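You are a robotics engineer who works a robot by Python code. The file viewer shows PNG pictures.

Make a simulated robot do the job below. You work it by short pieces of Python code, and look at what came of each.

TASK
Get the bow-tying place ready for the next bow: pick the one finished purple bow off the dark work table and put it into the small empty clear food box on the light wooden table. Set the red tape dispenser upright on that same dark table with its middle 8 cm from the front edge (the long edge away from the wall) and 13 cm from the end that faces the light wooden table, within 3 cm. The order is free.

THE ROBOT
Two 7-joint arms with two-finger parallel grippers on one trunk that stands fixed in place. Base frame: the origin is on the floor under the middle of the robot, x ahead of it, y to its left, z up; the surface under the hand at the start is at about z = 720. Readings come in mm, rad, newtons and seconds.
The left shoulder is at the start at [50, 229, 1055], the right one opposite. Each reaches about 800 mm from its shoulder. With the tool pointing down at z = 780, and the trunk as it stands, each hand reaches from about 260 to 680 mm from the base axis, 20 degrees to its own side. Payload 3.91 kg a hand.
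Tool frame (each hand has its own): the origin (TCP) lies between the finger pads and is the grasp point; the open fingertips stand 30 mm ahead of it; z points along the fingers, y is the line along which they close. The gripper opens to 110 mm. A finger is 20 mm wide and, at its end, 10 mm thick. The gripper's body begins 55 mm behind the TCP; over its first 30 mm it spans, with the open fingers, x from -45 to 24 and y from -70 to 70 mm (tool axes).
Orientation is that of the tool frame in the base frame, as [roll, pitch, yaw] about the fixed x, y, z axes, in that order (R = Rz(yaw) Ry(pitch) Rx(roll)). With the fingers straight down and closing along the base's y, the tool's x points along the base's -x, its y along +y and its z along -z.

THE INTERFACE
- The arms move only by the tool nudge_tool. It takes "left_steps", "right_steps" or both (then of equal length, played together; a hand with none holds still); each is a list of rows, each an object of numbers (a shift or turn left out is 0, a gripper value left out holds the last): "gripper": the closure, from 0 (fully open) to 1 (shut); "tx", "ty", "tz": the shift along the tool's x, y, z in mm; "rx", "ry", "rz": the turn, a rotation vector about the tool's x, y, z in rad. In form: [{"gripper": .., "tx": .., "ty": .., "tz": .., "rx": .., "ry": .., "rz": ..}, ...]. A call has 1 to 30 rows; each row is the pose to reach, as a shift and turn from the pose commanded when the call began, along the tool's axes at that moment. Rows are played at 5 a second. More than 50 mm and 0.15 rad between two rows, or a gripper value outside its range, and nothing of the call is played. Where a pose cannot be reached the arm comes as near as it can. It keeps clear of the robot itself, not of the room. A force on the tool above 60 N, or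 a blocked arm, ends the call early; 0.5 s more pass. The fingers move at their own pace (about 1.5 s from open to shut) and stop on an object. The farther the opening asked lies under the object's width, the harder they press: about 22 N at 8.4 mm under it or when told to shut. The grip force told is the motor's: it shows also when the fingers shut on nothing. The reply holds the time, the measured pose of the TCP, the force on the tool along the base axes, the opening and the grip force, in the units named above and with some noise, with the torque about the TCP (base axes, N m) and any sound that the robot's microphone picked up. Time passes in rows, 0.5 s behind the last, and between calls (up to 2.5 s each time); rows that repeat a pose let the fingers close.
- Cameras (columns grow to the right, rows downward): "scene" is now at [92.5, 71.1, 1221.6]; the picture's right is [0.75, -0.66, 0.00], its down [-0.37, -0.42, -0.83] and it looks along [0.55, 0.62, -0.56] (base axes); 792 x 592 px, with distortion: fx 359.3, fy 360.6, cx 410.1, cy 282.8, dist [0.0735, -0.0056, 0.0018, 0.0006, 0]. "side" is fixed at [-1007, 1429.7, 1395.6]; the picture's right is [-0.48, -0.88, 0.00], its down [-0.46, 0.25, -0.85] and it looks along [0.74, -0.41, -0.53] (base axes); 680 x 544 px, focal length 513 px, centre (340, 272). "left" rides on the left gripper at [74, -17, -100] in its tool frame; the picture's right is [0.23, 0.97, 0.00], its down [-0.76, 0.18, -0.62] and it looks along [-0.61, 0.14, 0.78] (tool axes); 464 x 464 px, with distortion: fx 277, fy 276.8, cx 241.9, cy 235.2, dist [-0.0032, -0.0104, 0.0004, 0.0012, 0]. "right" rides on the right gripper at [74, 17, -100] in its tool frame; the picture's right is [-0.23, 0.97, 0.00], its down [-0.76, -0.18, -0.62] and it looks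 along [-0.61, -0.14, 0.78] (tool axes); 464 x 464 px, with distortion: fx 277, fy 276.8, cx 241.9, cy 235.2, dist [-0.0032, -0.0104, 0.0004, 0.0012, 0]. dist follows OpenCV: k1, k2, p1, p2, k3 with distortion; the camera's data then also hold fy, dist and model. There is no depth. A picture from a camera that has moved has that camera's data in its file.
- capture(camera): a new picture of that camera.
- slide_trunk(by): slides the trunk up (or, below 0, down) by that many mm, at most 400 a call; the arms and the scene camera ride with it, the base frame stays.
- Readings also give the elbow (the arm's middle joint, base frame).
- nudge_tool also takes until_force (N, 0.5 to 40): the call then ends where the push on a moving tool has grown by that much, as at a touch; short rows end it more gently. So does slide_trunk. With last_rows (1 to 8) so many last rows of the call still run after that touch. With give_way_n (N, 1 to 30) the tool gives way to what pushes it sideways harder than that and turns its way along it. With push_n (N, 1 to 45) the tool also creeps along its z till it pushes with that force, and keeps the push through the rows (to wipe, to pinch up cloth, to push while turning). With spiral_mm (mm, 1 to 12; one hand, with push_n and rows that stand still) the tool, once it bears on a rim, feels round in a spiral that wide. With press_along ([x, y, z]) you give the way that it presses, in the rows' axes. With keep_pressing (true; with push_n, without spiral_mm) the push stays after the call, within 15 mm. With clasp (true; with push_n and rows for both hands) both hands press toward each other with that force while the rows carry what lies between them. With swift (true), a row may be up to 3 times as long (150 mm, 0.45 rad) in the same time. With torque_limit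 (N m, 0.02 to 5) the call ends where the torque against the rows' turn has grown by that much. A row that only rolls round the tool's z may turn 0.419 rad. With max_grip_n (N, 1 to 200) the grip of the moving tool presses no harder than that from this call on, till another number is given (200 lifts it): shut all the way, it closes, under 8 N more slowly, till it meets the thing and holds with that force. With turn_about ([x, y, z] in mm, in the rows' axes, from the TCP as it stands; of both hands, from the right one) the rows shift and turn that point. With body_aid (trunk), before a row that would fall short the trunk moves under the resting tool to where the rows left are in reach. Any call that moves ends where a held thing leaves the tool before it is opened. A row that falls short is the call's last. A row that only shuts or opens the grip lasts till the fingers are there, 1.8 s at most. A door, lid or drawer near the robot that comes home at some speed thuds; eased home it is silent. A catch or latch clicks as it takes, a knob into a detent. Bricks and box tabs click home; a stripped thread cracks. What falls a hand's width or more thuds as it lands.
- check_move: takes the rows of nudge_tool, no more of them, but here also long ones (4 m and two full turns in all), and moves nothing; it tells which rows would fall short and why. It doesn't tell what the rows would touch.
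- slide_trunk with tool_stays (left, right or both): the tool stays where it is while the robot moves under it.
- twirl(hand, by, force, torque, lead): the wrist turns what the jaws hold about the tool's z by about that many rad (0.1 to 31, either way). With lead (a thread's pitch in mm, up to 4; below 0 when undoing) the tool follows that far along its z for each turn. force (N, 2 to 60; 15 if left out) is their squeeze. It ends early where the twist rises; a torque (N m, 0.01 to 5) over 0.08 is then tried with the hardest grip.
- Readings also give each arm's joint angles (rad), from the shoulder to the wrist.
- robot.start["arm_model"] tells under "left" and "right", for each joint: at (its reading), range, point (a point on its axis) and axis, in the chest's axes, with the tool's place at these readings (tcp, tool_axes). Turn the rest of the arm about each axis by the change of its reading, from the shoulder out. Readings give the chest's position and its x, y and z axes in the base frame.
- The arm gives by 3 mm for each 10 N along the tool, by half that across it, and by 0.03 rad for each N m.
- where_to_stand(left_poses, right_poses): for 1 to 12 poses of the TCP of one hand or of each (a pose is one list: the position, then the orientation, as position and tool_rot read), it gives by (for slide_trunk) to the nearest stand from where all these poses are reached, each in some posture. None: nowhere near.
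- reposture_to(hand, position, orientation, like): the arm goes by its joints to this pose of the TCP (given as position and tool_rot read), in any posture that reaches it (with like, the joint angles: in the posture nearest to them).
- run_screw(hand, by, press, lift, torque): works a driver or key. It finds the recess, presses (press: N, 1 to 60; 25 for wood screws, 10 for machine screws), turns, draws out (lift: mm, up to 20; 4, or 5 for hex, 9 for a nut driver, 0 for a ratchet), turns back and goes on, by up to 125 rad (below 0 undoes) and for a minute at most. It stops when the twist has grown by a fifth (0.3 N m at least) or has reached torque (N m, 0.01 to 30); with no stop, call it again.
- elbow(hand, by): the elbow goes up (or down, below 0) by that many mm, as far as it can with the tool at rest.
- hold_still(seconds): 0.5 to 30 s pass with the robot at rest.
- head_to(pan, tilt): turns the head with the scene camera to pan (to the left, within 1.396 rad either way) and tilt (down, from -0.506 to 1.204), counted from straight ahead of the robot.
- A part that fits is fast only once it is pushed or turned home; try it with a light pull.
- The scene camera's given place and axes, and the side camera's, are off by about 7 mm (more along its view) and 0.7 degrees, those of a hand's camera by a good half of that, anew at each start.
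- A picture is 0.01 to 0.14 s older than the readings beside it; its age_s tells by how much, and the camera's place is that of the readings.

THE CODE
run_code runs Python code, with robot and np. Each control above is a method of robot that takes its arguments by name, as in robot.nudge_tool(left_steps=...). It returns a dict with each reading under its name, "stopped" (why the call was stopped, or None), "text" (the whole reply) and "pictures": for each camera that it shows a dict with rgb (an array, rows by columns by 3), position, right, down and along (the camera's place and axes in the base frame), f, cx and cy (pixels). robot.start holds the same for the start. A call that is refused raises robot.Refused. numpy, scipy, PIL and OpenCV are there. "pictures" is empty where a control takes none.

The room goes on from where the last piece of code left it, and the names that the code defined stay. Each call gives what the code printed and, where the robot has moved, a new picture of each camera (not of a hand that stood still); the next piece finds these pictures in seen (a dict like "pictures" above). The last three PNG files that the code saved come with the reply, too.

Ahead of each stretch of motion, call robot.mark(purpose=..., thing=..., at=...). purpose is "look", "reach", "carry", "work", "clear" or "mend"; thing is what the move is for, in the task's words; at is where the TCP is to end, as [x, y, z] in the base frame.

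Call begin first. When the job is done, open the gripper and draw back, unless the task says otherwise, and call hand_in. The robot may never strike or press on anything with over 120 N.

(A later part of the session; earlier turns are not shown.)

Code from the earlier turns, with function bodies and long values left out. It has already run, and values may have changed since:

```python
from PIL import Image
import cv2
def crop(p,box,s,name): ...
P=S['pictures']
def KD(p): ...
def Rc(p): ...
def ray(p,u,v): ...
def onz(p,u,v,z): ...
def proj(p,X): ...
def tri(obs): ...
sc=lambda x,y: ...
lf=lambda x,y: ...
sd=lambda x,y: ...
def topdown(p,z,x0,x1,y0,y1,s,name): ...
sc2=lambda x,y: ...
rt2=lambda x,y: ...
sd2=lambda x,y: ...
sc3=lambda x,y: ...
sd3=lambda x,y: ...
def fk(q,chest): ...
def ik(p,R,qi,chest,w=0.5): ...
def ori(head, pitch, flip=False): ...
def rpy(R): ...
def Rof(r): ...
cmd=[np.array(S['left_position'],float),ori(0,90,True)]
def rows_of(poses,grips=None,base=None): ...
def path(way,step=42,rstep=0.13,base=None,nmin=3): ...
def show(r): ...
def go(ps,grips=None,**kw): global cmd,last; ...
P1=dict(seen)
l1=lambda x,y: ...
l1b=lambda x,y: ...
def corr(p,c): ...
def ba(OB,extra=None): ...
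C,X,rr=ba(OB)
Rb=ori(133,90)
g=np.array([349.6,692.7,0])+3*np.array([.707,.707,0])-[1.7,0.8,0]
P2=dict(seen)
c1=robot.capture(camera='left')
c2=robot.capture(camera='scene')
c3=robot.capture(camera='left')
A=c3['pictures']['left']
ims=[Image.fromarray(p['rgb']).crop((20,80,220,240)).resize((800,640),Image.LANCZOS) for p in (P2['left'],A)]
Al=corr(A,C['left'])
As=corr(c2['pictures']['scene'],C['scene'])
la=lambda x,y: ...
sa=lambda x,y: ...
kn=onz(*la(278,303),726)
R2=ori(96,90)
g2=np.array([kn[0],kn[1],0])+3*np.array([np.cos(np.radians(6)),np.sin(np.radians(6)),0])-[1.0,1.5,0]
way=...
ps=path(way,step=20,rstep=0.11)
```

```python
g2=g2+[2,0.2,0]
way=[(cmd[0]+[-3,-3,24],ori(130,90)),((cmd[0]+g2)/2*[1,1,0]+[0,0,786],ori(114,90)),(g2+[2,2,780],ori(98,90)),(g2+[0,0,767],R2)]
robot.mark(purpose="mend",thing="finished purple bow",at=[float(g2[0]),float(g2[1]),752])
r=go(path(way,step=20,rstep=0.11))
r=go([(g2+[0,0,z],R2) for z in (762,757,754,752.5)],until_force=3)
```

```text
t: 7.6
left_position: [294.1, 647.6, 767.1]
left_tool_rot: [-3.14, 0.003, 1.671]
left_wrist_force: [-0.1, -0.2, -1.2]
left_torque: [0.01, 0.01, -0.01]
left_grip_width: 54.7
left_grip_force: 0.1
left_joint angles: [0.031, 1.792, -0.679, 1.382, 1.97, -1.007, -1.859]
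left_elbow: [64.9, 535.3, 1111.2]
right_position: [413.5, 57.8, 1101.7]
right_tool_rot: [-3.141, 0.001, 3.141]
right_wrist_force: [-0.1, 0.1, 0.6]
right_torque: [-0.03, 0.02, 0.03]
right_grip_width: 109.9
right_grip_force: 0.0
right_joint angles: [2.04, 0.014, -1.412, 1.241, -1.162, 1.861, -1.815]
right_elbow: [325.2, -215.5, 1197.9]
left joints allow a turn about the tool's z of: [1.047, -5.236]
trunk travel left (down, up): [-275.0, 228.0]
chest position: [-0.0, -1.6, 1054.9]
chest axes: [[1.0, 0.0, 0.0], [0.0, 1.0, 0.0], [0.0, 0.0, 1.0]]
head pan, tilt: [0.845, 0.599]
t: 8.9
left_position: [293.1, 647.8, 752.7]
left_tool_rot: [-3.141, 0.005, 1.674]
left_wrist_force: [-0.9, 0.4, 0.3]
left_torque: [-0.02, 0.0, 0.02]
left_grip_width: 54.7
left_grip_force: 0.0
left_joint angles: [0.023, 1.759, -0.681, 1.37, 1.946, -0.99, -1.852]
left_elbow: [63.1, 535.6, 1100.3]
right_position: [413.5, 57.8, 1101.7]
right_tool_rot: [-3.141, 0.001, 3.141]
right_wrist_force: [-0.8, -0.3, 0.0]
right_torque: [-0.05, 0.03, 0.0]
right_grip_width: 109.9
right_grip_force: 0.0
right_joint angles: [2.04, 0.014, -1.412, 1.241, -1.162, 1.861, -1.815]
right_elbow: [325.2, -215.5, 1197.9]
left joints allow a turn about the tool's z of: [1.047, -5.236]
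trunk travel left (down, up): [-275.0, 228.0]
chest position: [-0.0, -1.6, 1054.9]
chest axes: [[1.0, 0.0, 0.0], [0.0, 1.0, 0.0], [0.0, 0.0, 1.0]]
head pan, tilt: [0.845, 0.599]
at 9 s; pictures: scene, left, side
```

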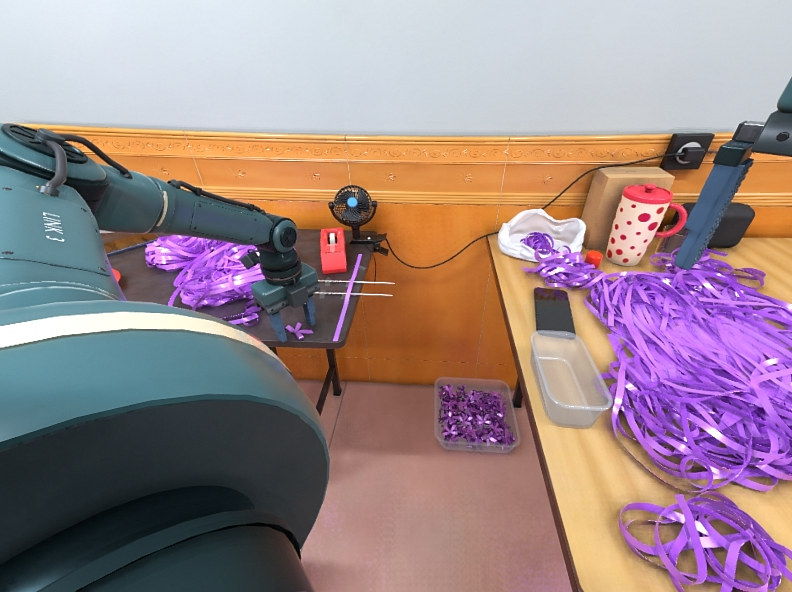

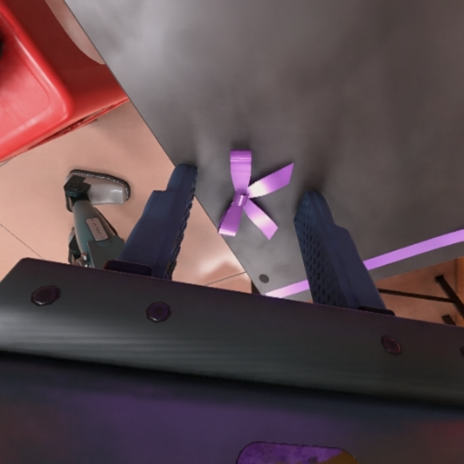

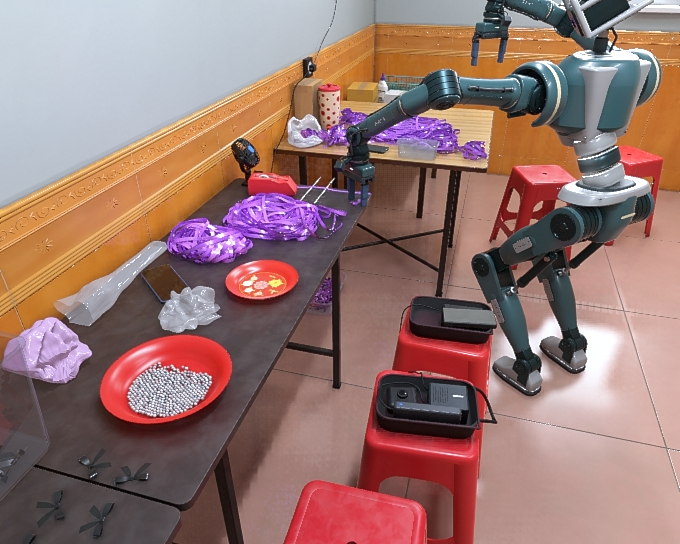

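```python
robot.mark(purpose="reach",thing="finished purple bow",at=[float(g2[0]),float(g2[1]),752])
r=go([(g2+[0,0,751.8],R2)]*2,[1,1],max_grip_n=6)
crop(r['pictures']['left'],(150,110,350,270),5,'a.png')
```

```text
t: 11.4
left_position: [293.0, 647.8, 752.4]
left_tool_rot: [-3.139, 0.005, 1.674]
left_wrist_force: [1.1, -0.1, 0.2]
left_torque: [-0.02, -0.01, 0.01]
left_grip_width: 25.9
left_grip_force: 3.5
left_joint angles: [0.023, 1.758, -0.681, 1.37, 1.944, -0.99, -1.852]
left_elbow: [63.1, 535.6, 1100.3]
right_position: [413.5, 57.8, 1101.7]
right_tool_rot: [-3.141, 0.001, 3.141]
right_wrist_force: [0.2, -0.6, 0.5]
right_torque: [0.03, 0.02, -0.02]
right_grip_width: 109.9
right_grip_force: 0.0
right_joint angles: [2.04, 0.014, -1.412, 1.241, -1.162, 1.861, -1.815]
right_elbow: [325.2, -215.5, 1197.9]
left joints allow a turn about the tool's z of: [1.047, -5.236]
trunk travel left (down, up): [-275.0, 228.0]
chest position: [-0.0, -1.6, 1054.9]
chest axes: [[1.0, 0.0, 0.0], [0.0, 1.0, 0.0], [0.0, 0.0, 1.0]]
head pan, tilt: [0.845, 0.599]
Traceback (most recent call last):
  File "code16", line 4, in <module>
    crop(r['pictures']['left'],(150,110,350,270),5,'a.png')
         ~~~~~~~~~~~~~^^^^^^^^
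KeyError: 'left'
at 11 s; pictures: scene, left, side
```

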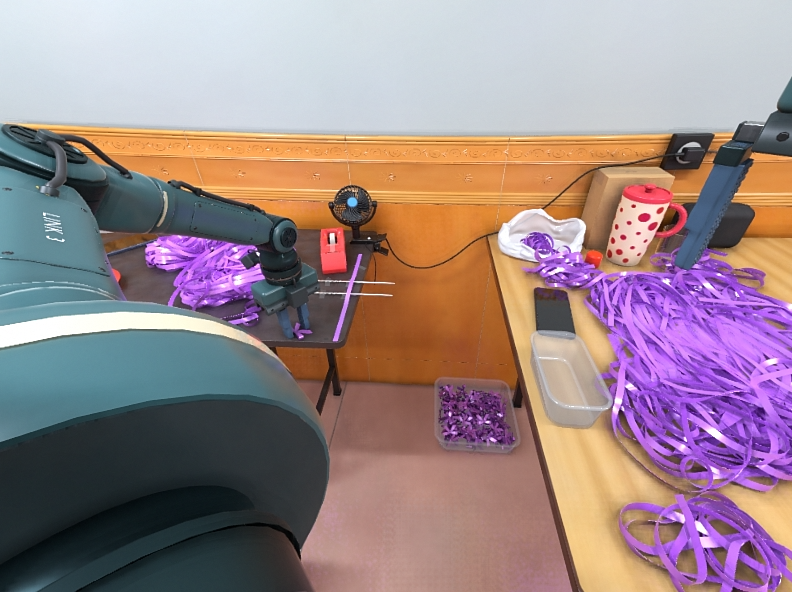

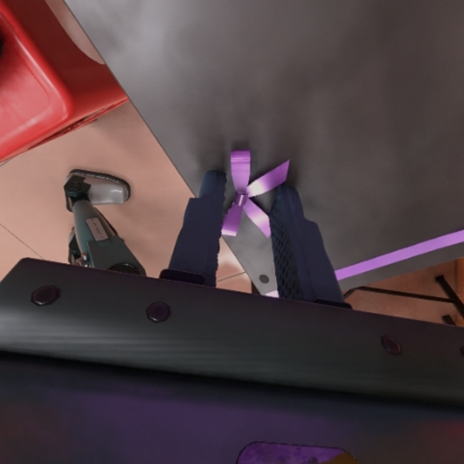

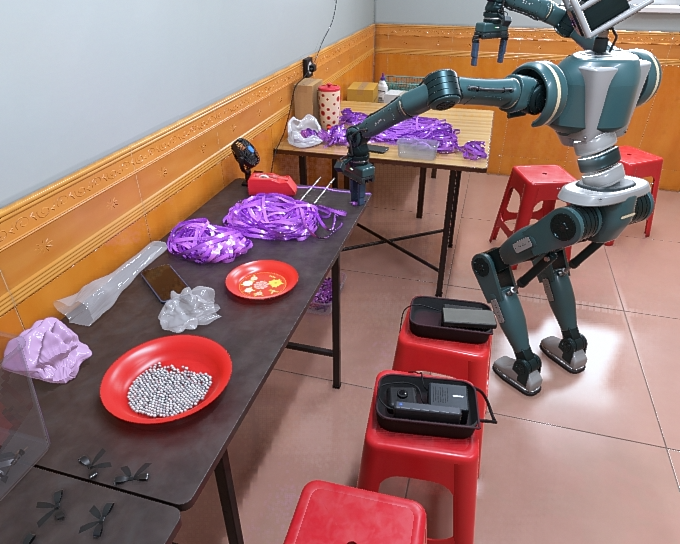

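```python
r=robot.hold_still(seconds=1.0);show(r)
c=robot.capture(camera='left')['pictures']['left']
crop(c,(150,110,350,270),5,'a.png')
```

```text
stopped None
left_position [293.0, 647.8, 752.5]
left_tool_rot [-3.139, 0.005, 1.674]
left_wrist_force [0.5, -0.1, 0.5]
left_torque [-0.01, -0.02, 0.01]
left_grip_width 22.8
left_grip_force 4.1
left_joint angles [0.023, 1.759, -0.681, 1.37, 1.946, -0.99, -1.852]
left_elbow [63.1, 535.6, 1100.3]
chest position [-0.0, -1.6, 1054.9]
at 12 s; pictures: scene, side, a.png
```

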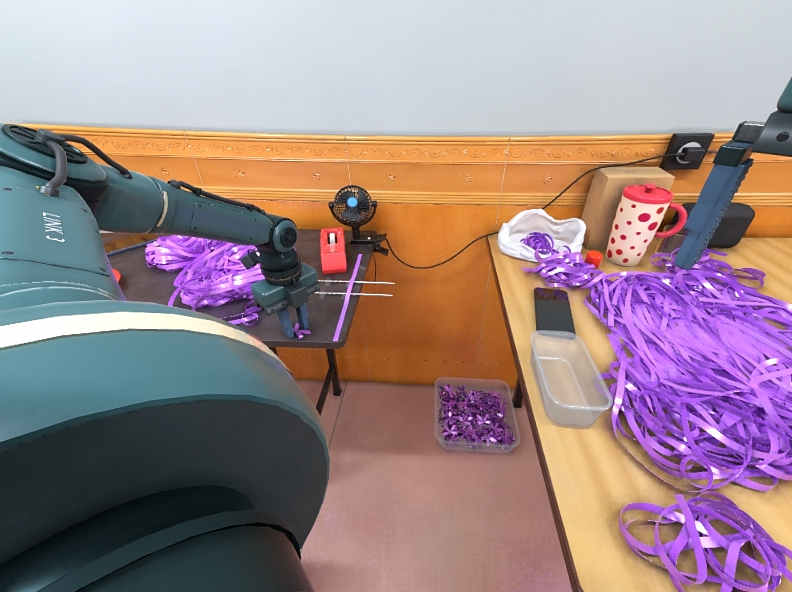

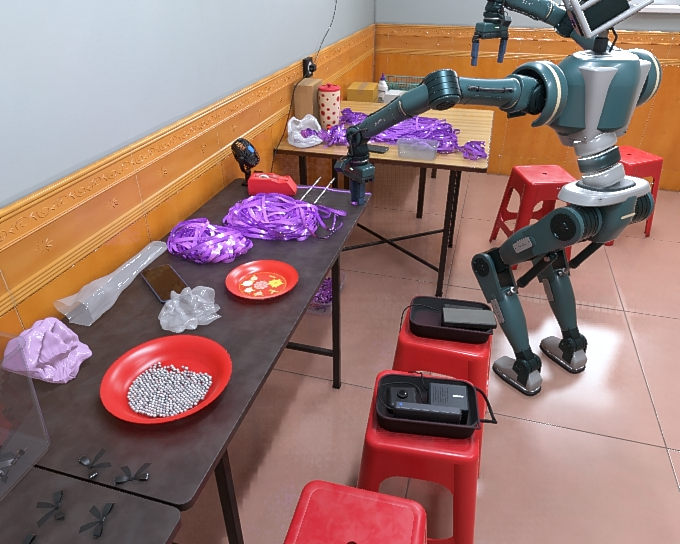

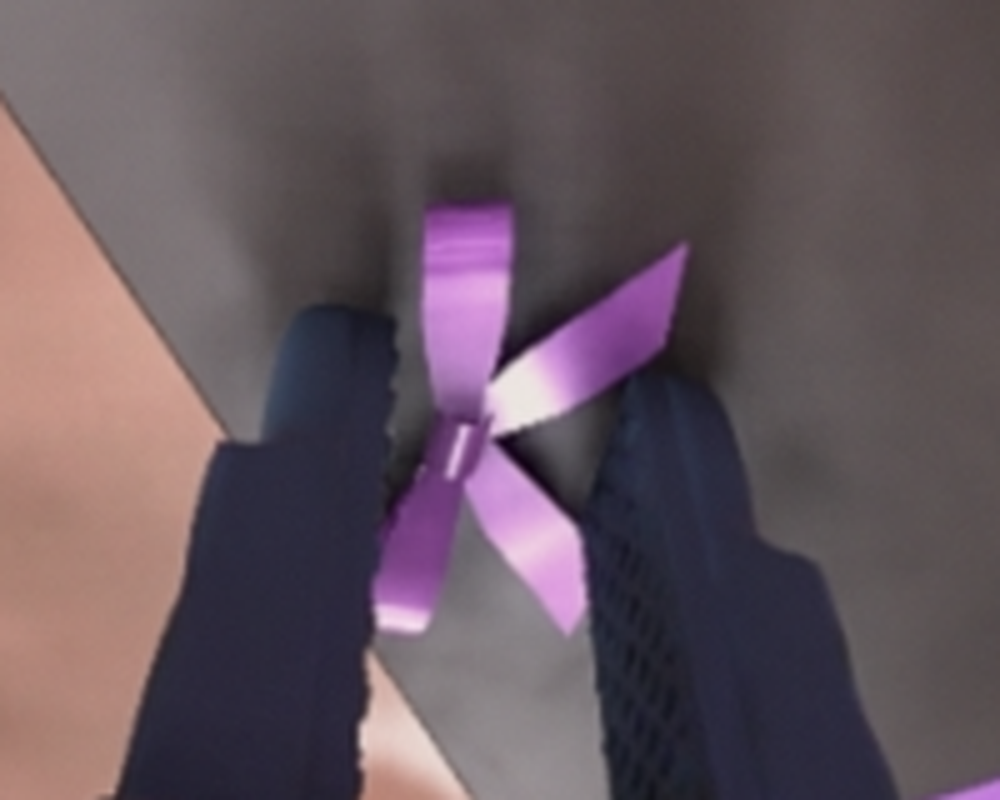

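```python
robot.mark(purpose="carry",thing="finished purple bow",at=[548,215,762])
r=go(path([(g2+[2,0,780],R2),(g2+[14,-8,815],ori(95,90))],step=22),max_grip_n=4)
c=robot.capture(camera='left')['pictures']['left']
crop(c,(150,110,350,270),5,'a.png')
```

```text
t: 14.0
left_position: [307.5, 639.0, 814.7]
left_tool_rot: [-3.141, 0.0, 1.66]
left_wrist_force: [0.6, -0.2, -0.6]
left_torque: [0.02, -0.01, -0.02]
left_grip_width: 22.2
left_grip_force: 2.5
left_joint angles: [0.049, 1.874, -0.625, 1.429, 2.002, -1.082, -1.838]
left_elbow: [61.7, 528.7, 1137.6]
right_position: [413.4, 57.8, 1101.9]
right_tool_rot: [-3.141, 0.001, 3.141]
right_wrist_force: [1.3, -0.6, -0.5]
right_torque: [-0.02, 0.01, 0.01]
right_grip_width: 109.9
right_grip_force: 0.0
right_joint angles: [2.04, 0.014, -1.412, 1.244, -1.162, 1.859, -1.815]
right_elbow: [324.0, -211.2, 1197.0]
left joints allow a turn about the tool's z of: [1.222, -5.236]
trunk travel left (down, up): [-275.0, 228.0]
chest position: [0.7, 0.6, 1056.4]
chest axes: [[1.0, 0.0, 0.0], [0.0, 1.0, 0.0001], [0.0, -0.0001, 1.0]]
head pan, tilt: [0.845, 0.599]
at 14 s; pictures: scene, left, side, a.png
```

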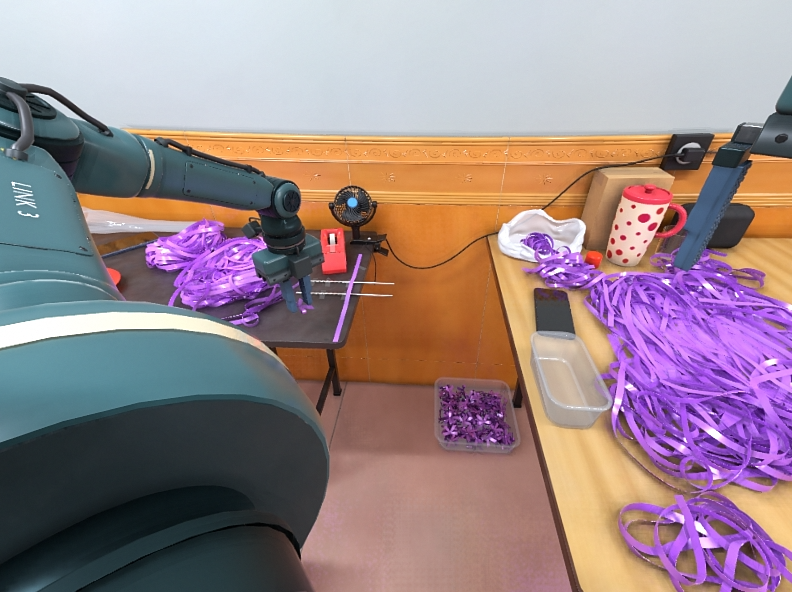

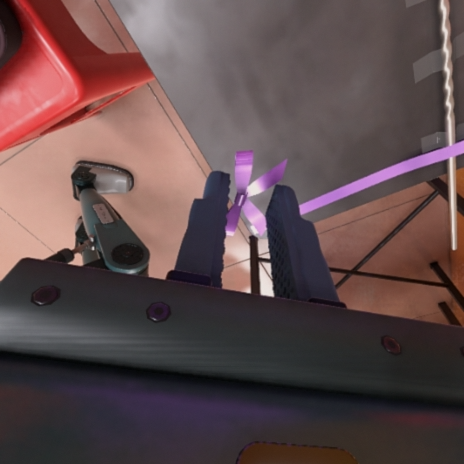

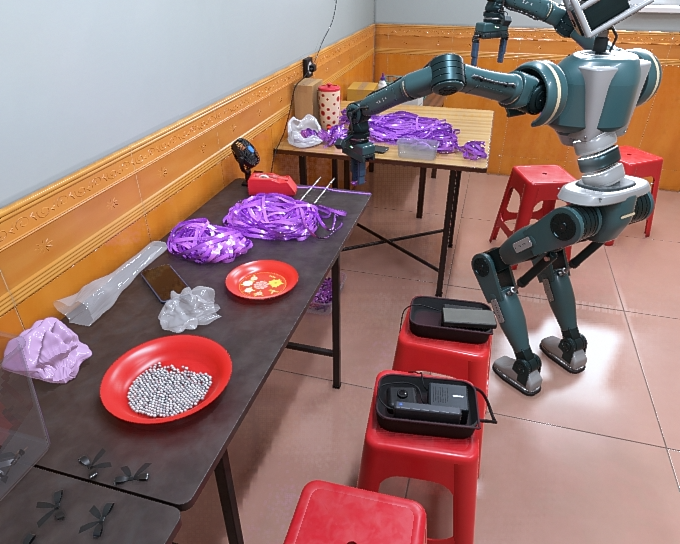

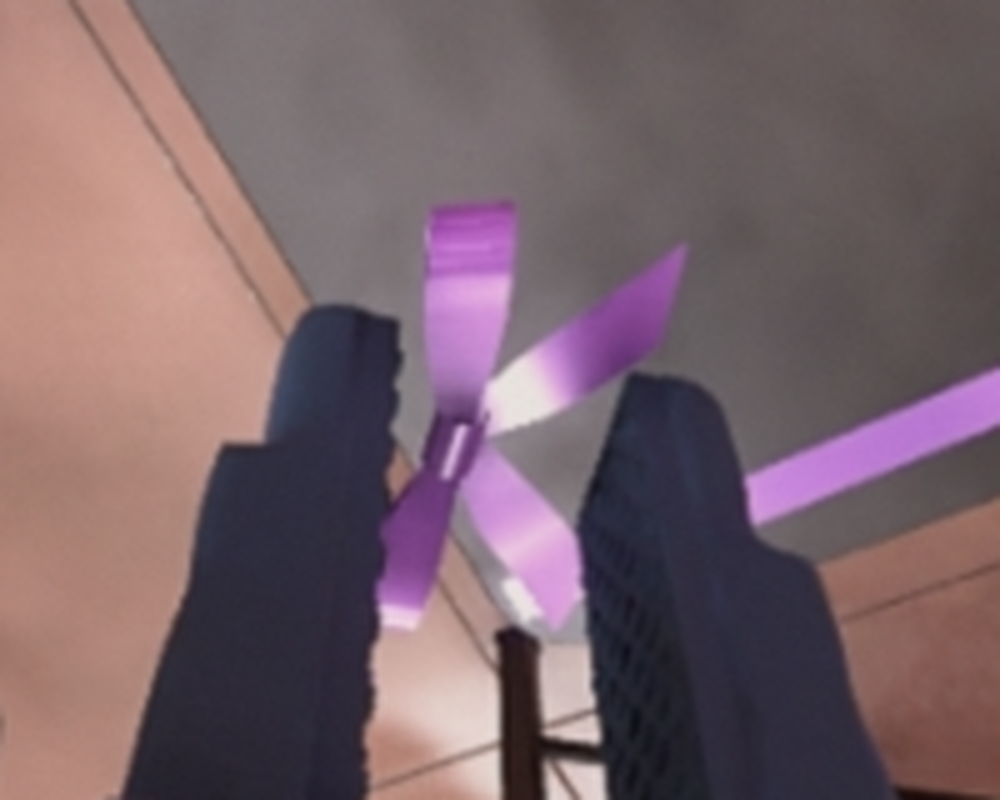

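```python
Sc=corr(P['scene'],C['scene'])
for z in (780,790):
    pts=[onz(Sc,500+x/6-.5,270+y/6-.5,z) for x,y in ((195,385),(470,400),(665,810),(330,800))]
    print(z,np.round(pts),np.mean(pts,0))
Rx=ori(75,90)
ps=path([((420,480,850),ori(87,90)),((545,216,850),Rx)],step=40)
print(len(ps),robot.check_move(left_steps=rows_of(ps+[((545,216,760),Rx),((545,216,850),Rx),((440,500,860),ori(58,65)),((440,746,810),ori(58,30))]))['text'])
```

```text
780 [[581. 297. 780.]
 [636. 242. 780.]
 [535. 143. 780.]
 [477. 194. 780.]] [557.23382537 218.93606712 780.        ]
790 [[570. 292. 790.]
 [623. 238. 790.]
 [525. 141. 790.]
 [469. 192. 790.]] [546.71852668 215.7093933  790.        ]
15 every row is in reach
at 14 s; pictures: scene, side
```

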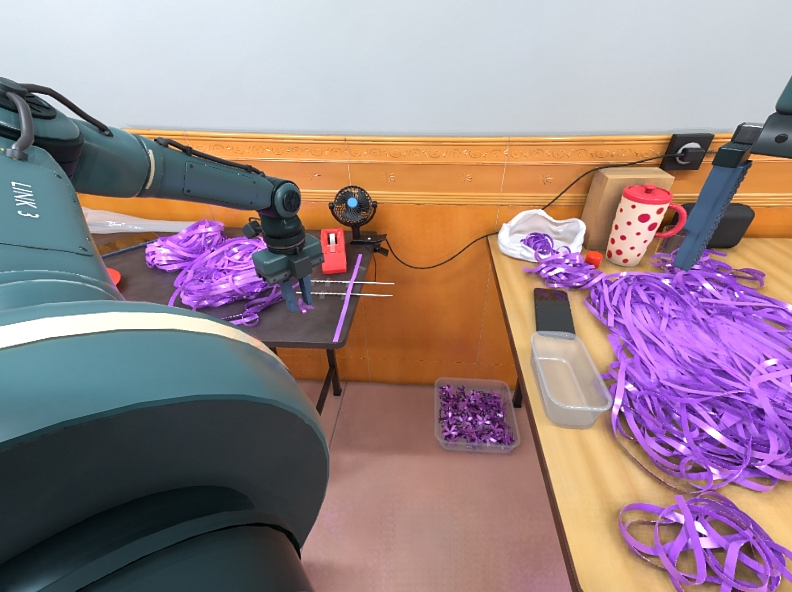

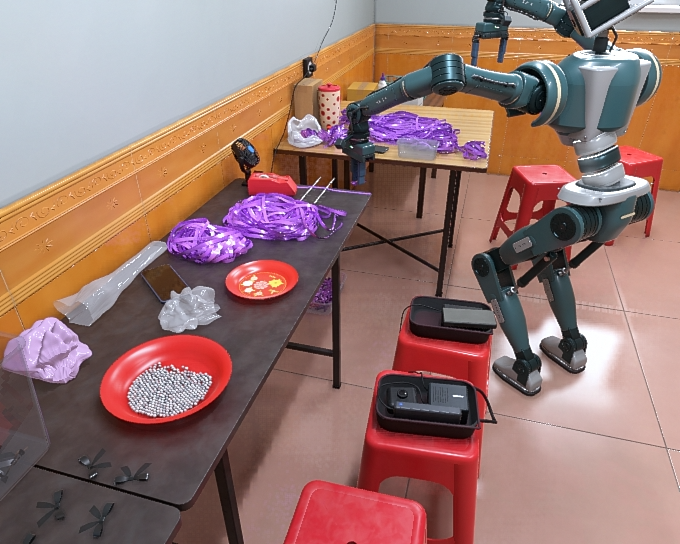

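```python
robot.mark(purpose="carry",thing="finished purple bow",at=[548,216,762])
ps=path([((420,480,852),ori(87,90)),((548,216,850),Rx)],step=40)
r=go(ps)
```

```text
t: 19.2
left_position: [548.1, 215.6, 848.4]
left_tool_rot: [-3.139, 0.001, 1.309]
left_wrist_force: [-0.4, 0.7, 0.1]
left_torque: [-0.03, -0.03, 0.03]
left_grip_width: 22.2
left_grip_force: 3.2
left_joint angles: [1.403, 0.63, -1.34, 1.361, 1.412, -1.67, -1.124]
left_elbow: [308.9, 395.8, 1012.1]
right_position: [413.5, 57.8, 1101.8]
right_tool_rot: [-3.141, 0.001, 3.141]
right_wrist_force: [-0.9, 0.5, 0.5]
right_torque: [-0.02, -0.02, 0.01]
right_grip_width: 109.9
right_grip_force: 0.0
right_joint angles: [2.047, 0.01, -1.408, 1.232, -1.159, 1.866, -1.819]
right_elbow: [325.1, -215.4, 1198.0]
left joints allow a turn about the tool's z of: [1.745, -4.189]
trunk travel left (down, up): [-275.0, 228.0]
chest position: [0.5, -0.1, 1051.1]
chest axes: [[1.0, -0.0001, 0.0], [0.0001, 1.0, -0.0001], [0.0, 0.0001, 1.0]]
head pan, tilt: [0.845, 0.599]
at 19 s; pictures: scene, left, side
```

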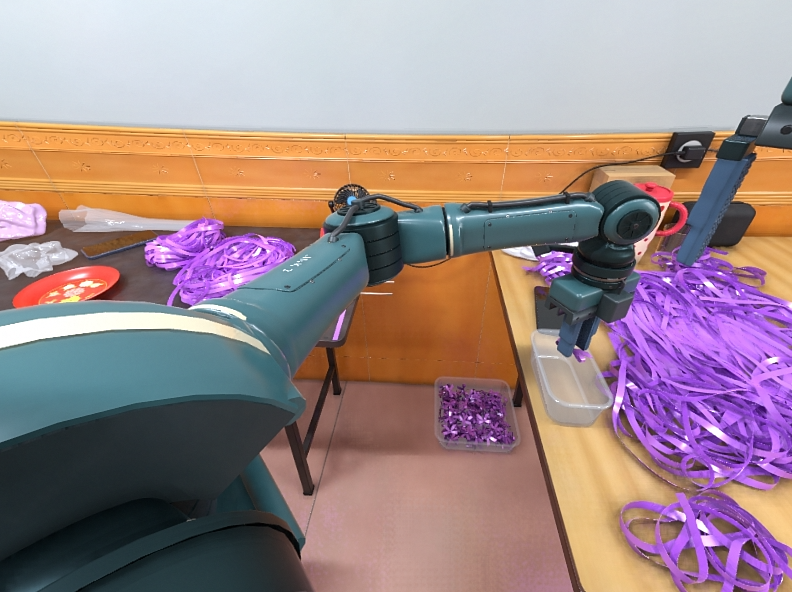

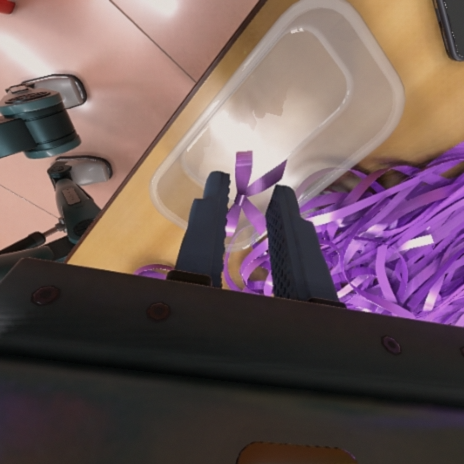

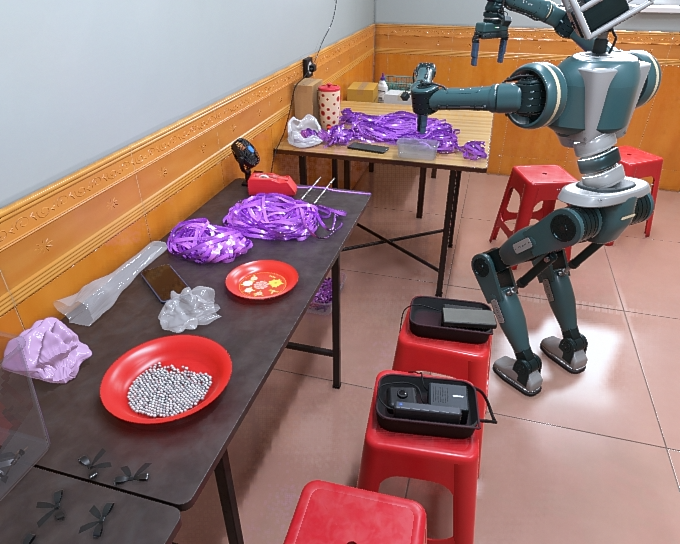

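```python
P3=dict(seen)
L3=corr(P3['left'],C['left'])
ims=[]
for z in (780,788,724):
    ims.append(np.vstack([topdown(L3,z,440,660,110,330,2.2,None),topdown(Sc,z,440,660,110,330,2.2,None)]))
Image.fromarray(np.hstack(ims)).save('a.png')
```

```text
at 19 s; pictures: a.png
```

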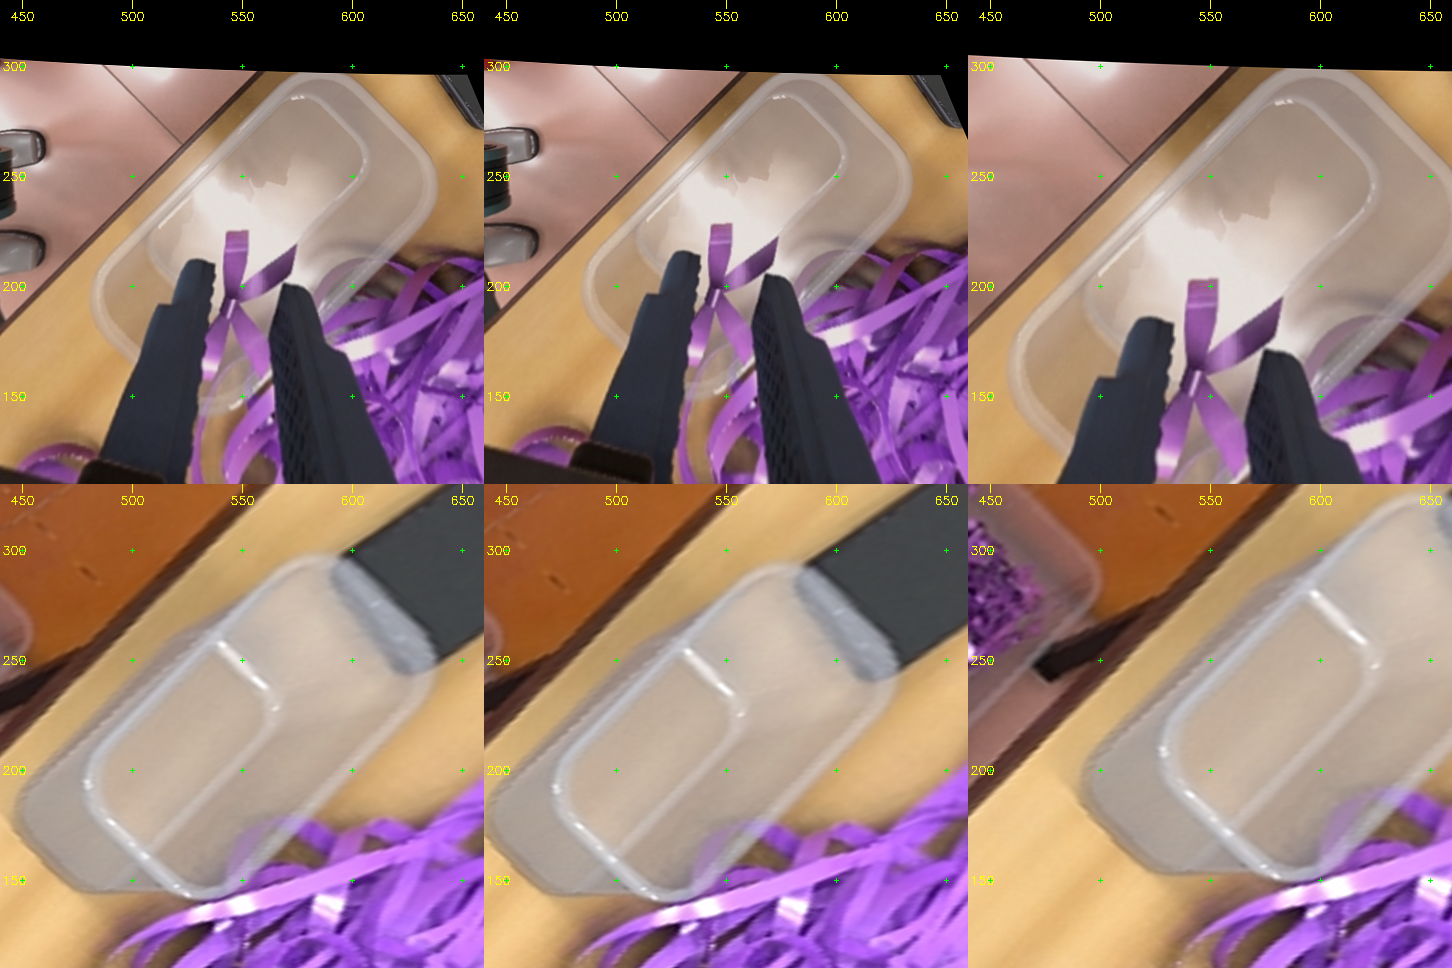

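```python
bx=np.array([559,219.5,0])
robot.mark(purpose="carry",thing="finished purple bow",at=[559,219.5,758])
r=go(path([(bx+[-1,0,812],Rx),(bx+[0,0,768],Rx)],step=25))
r=go([(bx+[0,0,z],Rx) for z in (763,760,758)],until_force=3)
```

```text
t: 20.8
left_position: [560.2, 220.1, 766.0]
left_tool_rot: [-3.141, 0.001, 1.309]
left_wrist_force: [0.0, 0.7, 0.8]
left_torque: [-0.01, 0.0, 0.01]
left_grip_width: 22.2
left_grip_force: 2.7
left_joint angles: [1.274, 0.585, -1.37, 1.246, 1.328, -1.522, -1.19]
left_elbow: [308.1, 383.9, 975.2]
right_position: [413.5, 57.8, 1101.7]
right_tool_rot: [-3.141, 0.001, 3.141]
right_wrist_force: [-0.1, -0.1, -0.5]
right_torque: [0.01, -0.01, 0.0]
right_grip_width: 109.9
right_grip_force: 0.0
right_joint angles: [2.047, 0.01, -1.408, 1.232, -1.159, 1.866, -1.82]
right_elbow: [322.6, -211.7, 1196.6]
left joints allow a turn about the tool's z of: [1.745, -5.061]
trunk travel left (down, up): [-275.0, 228.0]
chest position: [0.5, -0.1, 1051.1]
chest axes: [[1.0, 0.0, 0.0], [0.0, 1.0, 0.0], [0.0, 0.0, 1.0]]
head pan, tilt: [0.845, 0.599]
t: 21.9
left_position: [560.7, 220.2, 755.8]
left_tool_rot: [-3.141, 0.001, 1.309]
left_wrist_force: [0.2, -0.2, -0.2]
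left_torque: [0.01, -0.02, 0.04]
left_grip_width: 22.2
left_grip_force: 3.2
left_joint angles: [1.264, 0.581, -1.395, 1.232, 1.33, -1.491, -1.196]
left_elbow: [306.1, 384.9, 977.2]
right_position: [413.5, 57.7, 1101.7]
right_tool_rot: [-3.141, 0.001, 3.141]
right_wrist_force: [-0.6, -0.7, 0.4]
right_torque: [-0.05, 0.0, 0.02]
right_grip_width: 109.9
right_grip_force: 0.0
right_joint angles: [2.042, 0.014, -1.412, 1.239, -1.162, 1.862, -1.817]
right_elbow: [326.3, -215.0, 1199.9]
left joints allow a turn about the tool's z of: [1.745, -5.061]
trunk travel left (down, up): [-275.0, 228.0]
chest position: [-0.9, 0.3, 1053.5]
chest axes: [[1.0, 0.0, 0.0], [0.0, 1.0, 0.0], [0.0, 0.0, 1.0]]
head pan, tilt: [0.845, 0.599]
at 22 s; pictures: scene, left, side
```

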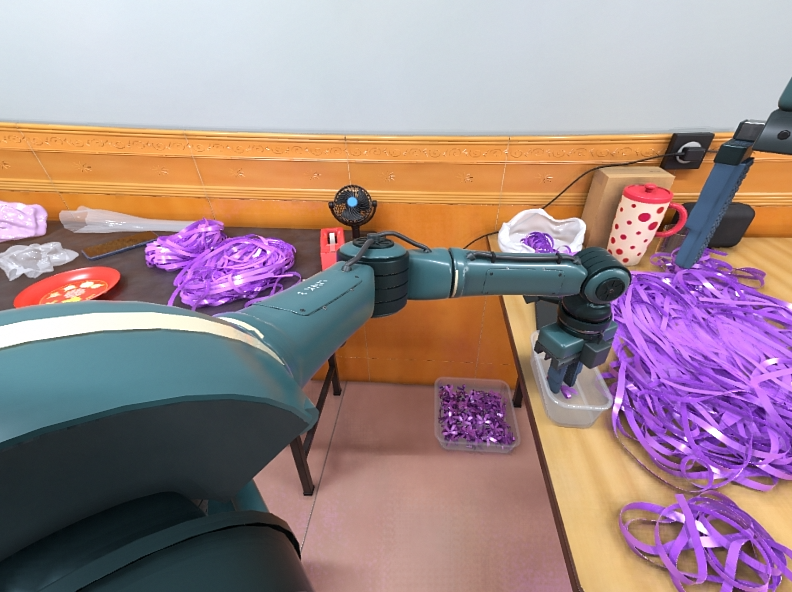

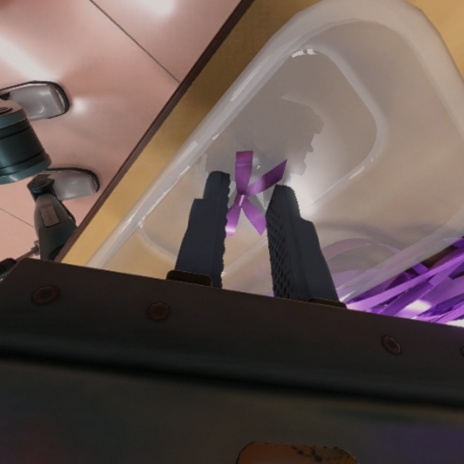

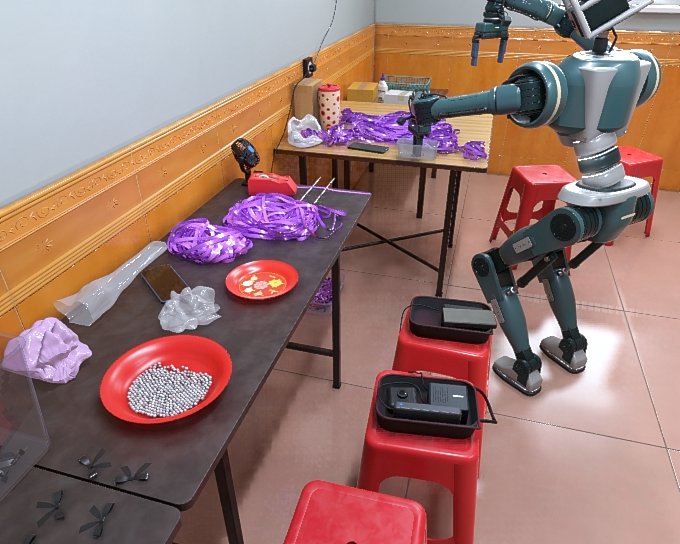

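```python
robot.mark(purpose="clear",thing="finished purple bow",at=[556,223,850])
r=go([tuple(cmd)],[0.63])
if r['left_grip_width']>36:
    r=go(path([(bx+[0,0,805],Rx),(bx+[-3,4,850],Rx)],step=30))
```

```text
t: 22.4
left_position: [560.7, 220.2, 755.7]
left_tool_rot: [-3.141, 0.001, 1.309]
left_wrist_force: [0.3, -0.5, -0.6]
left_mean force: [-0.11, 0.39, 0.15]
left_torque: [-0.01, 0.0, -0.01]
left_grip_width: 41.2
left_grip_force: 0.0
left_joint angles: [1.264, 0.581, -1.395, 1.232, 1.33, -1.491, -1.196]
left_elbow: [306.1, 384.9, 977.2]
right_position: [413.5, 57.7, 1101.8]
right_tool_rot: [-3.141, 0.001, 3.141]
right_wrist_force: [-0.5, 0.8, 0.1]
right_mean force: [0.23, -0.13, -0.26]
right_torque: [-0.05, 0.02, -0.03]
right_grip_width: 109.9
right_grip_force: 0.0
right_joint angles: [2.042, 0.014, -1.412, 1.239, -1.162, 1.862, -1.817]
right_elbow: [326.3, -215.0, 1199.9]
left joints allow a turn about the tool's z of: [1.745, -5.061]
trunk travel left (down, up): [-275.0, 228.0]
chest position: [-0.9, 0.3, 1053.5]
chest axes: [[1.0, 0.0, 0.0], [0.0, 1.0, 0.0], [0.0, 0.0, 1.0]]
head pan, tilt: [0.845, 0.599]
t: 24.0
left_position: [555.6, 223.9, 848.3]
left_tool_rot: [-3.141, 0.001, 1.309]
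left_wrist_force: [-1.6, -0.6, -0.4]
left_torque: [0.03, 0.02, 0.02]
left_grip_width: 41.1
left_grip_force: 0.1
left_joint angles: [1.389, 0.625, -1.319, 1.321, 1.395, -1.672, -1.162]
left_elbow: [309.6, 394.0, 1010.4]
right_position: [413.5, 57.7, 1101.7]
right_tool_rot: [-3.141, 0.001, 3.141]
right_wrist_force: [-0.7, 1.0, -0.3]
right_torque: [0.01, 0.02, 0.01]
right_grip_width: 109.9
right_grip_force: 0.0
right_joint angles: [2.042, 0.012, -1.412, 1.239, -1.162, 1.862, -1.817]
right_elbow: [326.3, -215.0, 1199.9]
left joints allow a turn about the tool's z of: [1.745, -4.189]
trunk travel left (down, up): [-275.0, 228.0]
chest position: [-0.9, 0.3, 1053.5]
chest axes: [[1.0, 0.0, 0.0], [0.0, 1.0, 0.0], [0.0, 0.0, 1.0]]
head pan, tilt: [0.845, 0.599]
at 24 s; pictures: scene, left, side
```

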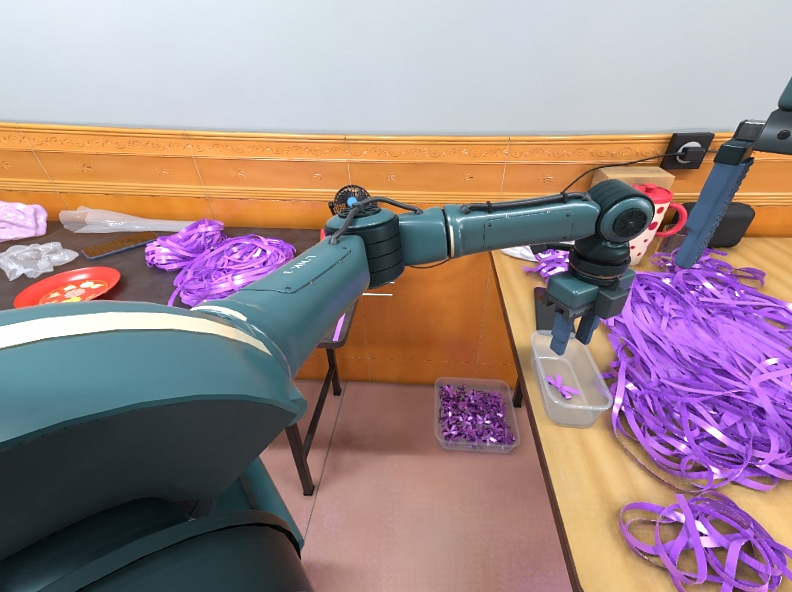

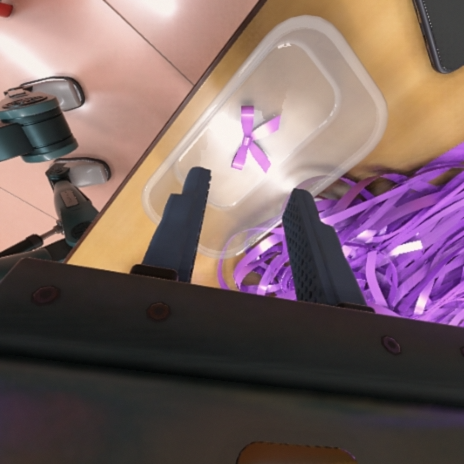

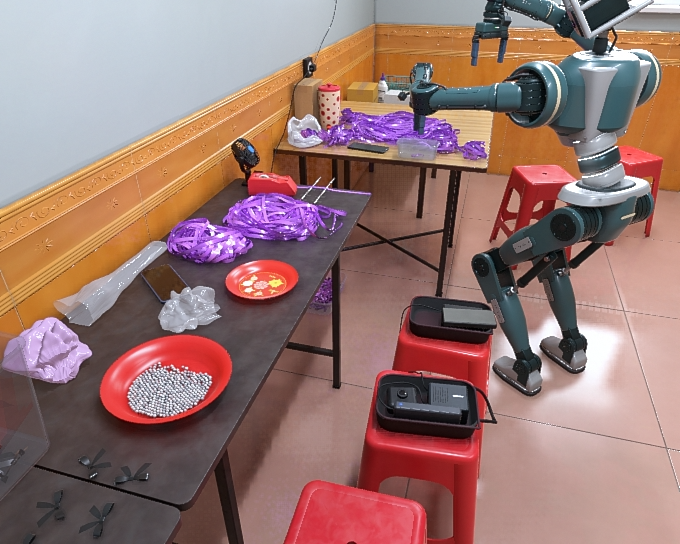

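```python
zt=720.6
L0=corr(P['left'],C['left']);L1=corr(P1['left'],C['left']);Sd=corr(P['side'],C['side']);S1=corr(P1['scene'],C['scene'])
ims=[topdown(p,zt,150,650,520,1000,1.5,None) for p in (L0,L1,Sc,Sd)]
Image.fromarray(np.vstack([np.hstack(ims[:2]),np.hstack(ims[2:])])).save('a.png')
def edgepts(p,segs):
    g=cv2.GaussianBlur(p['rgb'].astype('f4'),(0,0),0.8);out=[]
    for (u0,v0),(u1,v1) in segs:
        n=60;t=np.linspace(0,1,n);U=u0+(u1-u0)*t;V=v0+(v1-v0)*t
        s=cv2.remap(g,U[None].astype('f4'),V[None].astype('f4'),cv2.INTER_LINEAR)[0]
        i=np.argmax(np.linalg.norm(np.diff(s,axis=0),axis=1));out.append(onz(p,(U[i]+U[i+1])/2,(V[i]+V[i+1])/2,zt)[:2])
    return np.array(out)
fe=edgepts(L1,[((78+v*.07,v),(96+v*.07,v)) for v in range(5,190,20)]);print(fe.round(1),fe.sum(1).round(1))
ee=edgepts(L1,[((u,227+(u-185)*.16),(u,242+(u-185)*.16)) for u in (185,200,215,230,245,260)]);print(ee.round(1),(ee[:,1]-ee[:,0]).round(1))
print('side front',[onz(Sd,u,v,zt).round(1) for u,v in ((371,194),(192,503))])
print('scene end',[onz(Sc,240+x/6-.5,190+y/6-.5,zt).round(1) for x,y in ((640,860),(735,560),(800,370))])
print('stool tray',onz(Sd,452,318,520))
```

```text
[[234.8 668.3]
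 [241.5 661.2]
 [248.6 653.7]
 [256.5 646.2]
 [265.  638. ]
 [273.5 628.3]
 [283.3 618.6]
 [294.1 608.3]
 [305.4 596.1]
 [321.4 588.3]] [903.1 902.8 902.4 902.7 903.  901.7 901.9 902.4 901.6 909.7]
[[396.5 610.2]
 [405.5 621. ]
 [415.9 631. ]
 [426.9 640.8]
 [437.6 651.2]
 [447.3 662.3]] [213.6 215.5 215.2 213.9 213.6 215. ]
side front [array([331.4, 571.8, 720.6]), array([-502.1, 1399.2,  720.6])]
scene end [array([364.2, 578.2, 720.6]), array([493.4, 706.1, 720.6]), array([608.7, 816.9, 720.6])]
stool tray [-138.76060754  588.4715931   520.        ]
at 24 s; pictures: a.png
```

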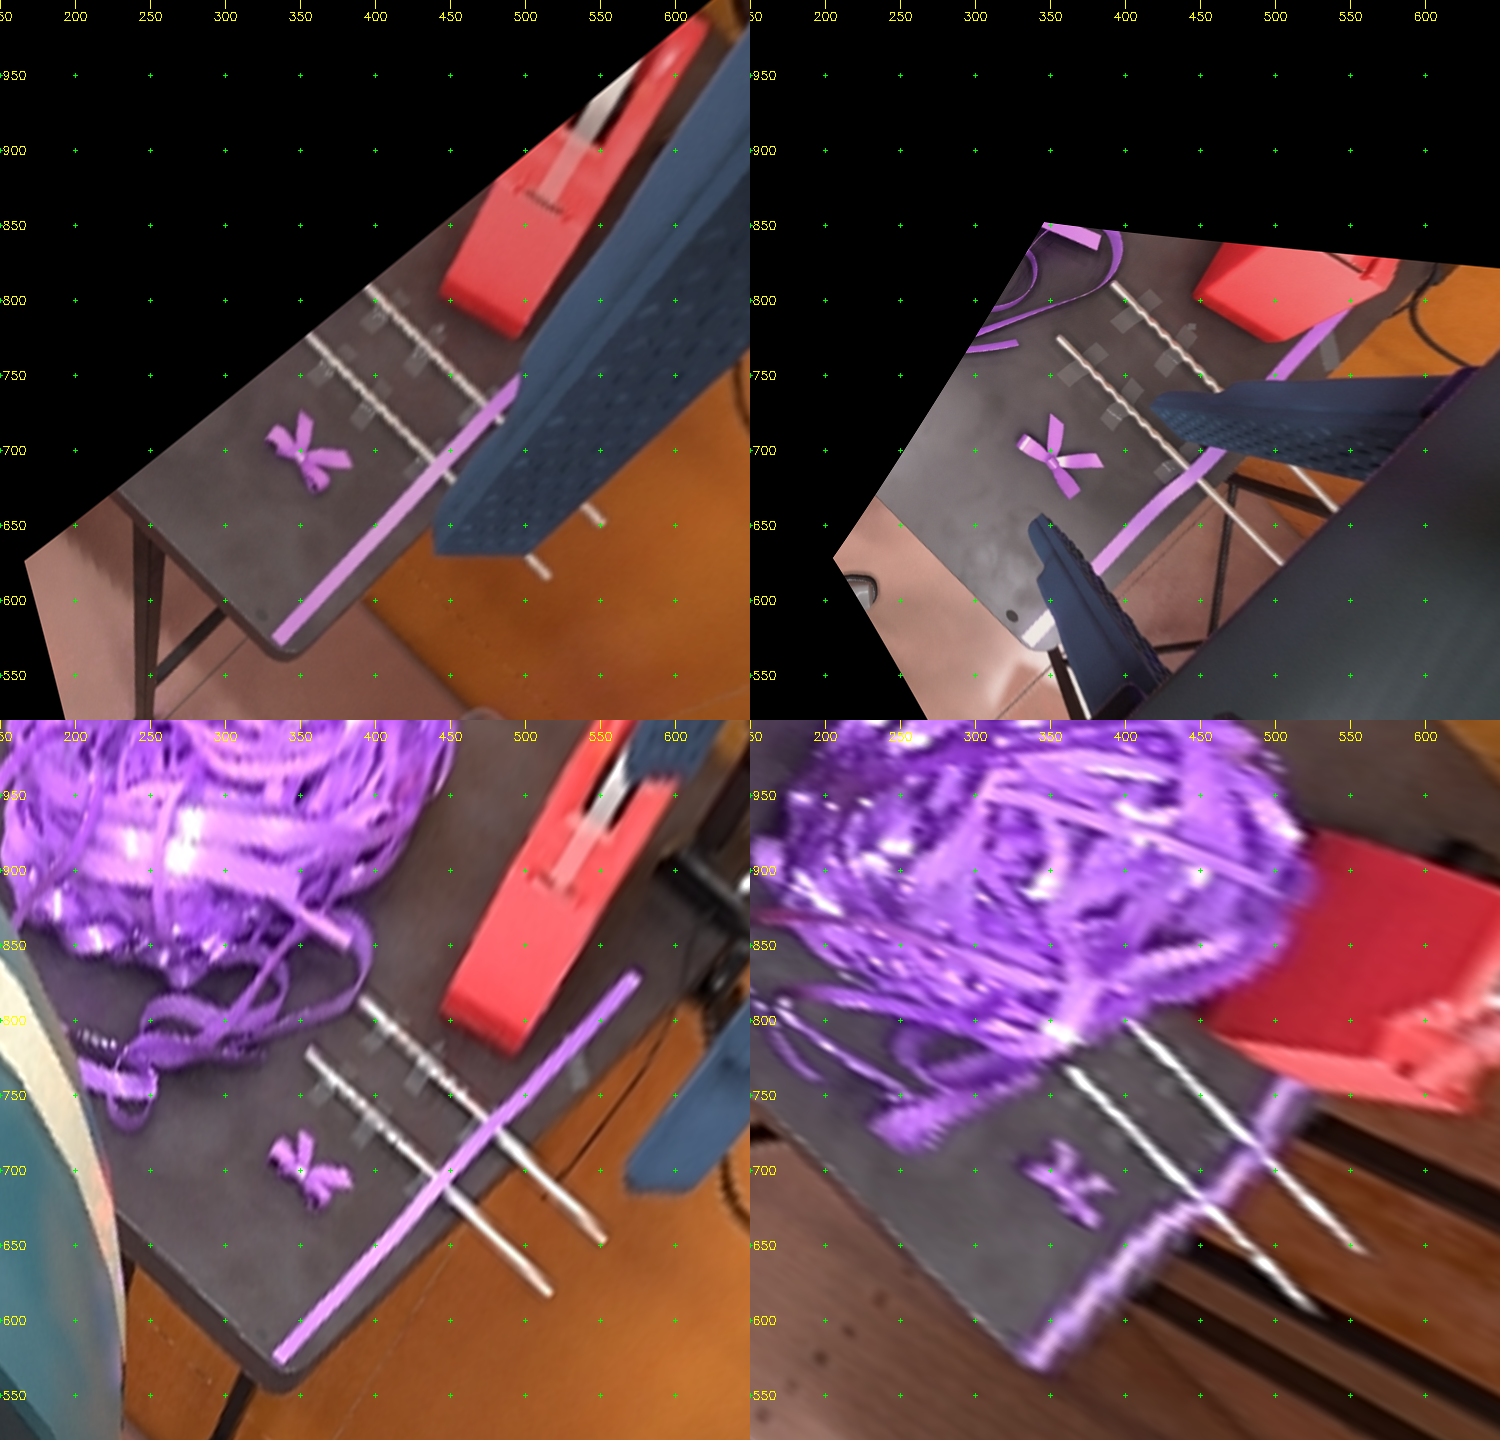

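```python
nose=np.array([464.3,785.3,0]);hd=59.5;ud=np.array([np.cos(np.radians(hd)),np.sin(np.radians(hd)),0])
Rd=ori(hd,28)
G=nose+ud*64+[0,0,752]
pre=nose-ud*50+[0,0,805]
ps=path([((490,450,905),ori(68,64)),(pre+[0,0,150],Rd)],step=44)
print(len(ps),pre,G)
print(robot.check_move(left_steps=rows_of(ps))['text'])
print(robot.check_move(left_steps=rows_of(ps+[(G+[0,0,150],Rd),(G+[0,0,165],Rd),((370,730,935),ori(52,28)),((305,690,935),ori(45,28)),((305,690,902),ori(45,28)),((235,620,960),ori(45,28))]))['text'])
```

```text
15 [438.92308185 742.21854198 805.        ] [496.78245523 840.44426627 752.        ]
every row is in reach
every row is in reach
at 24 s; pictures: scene, side
```

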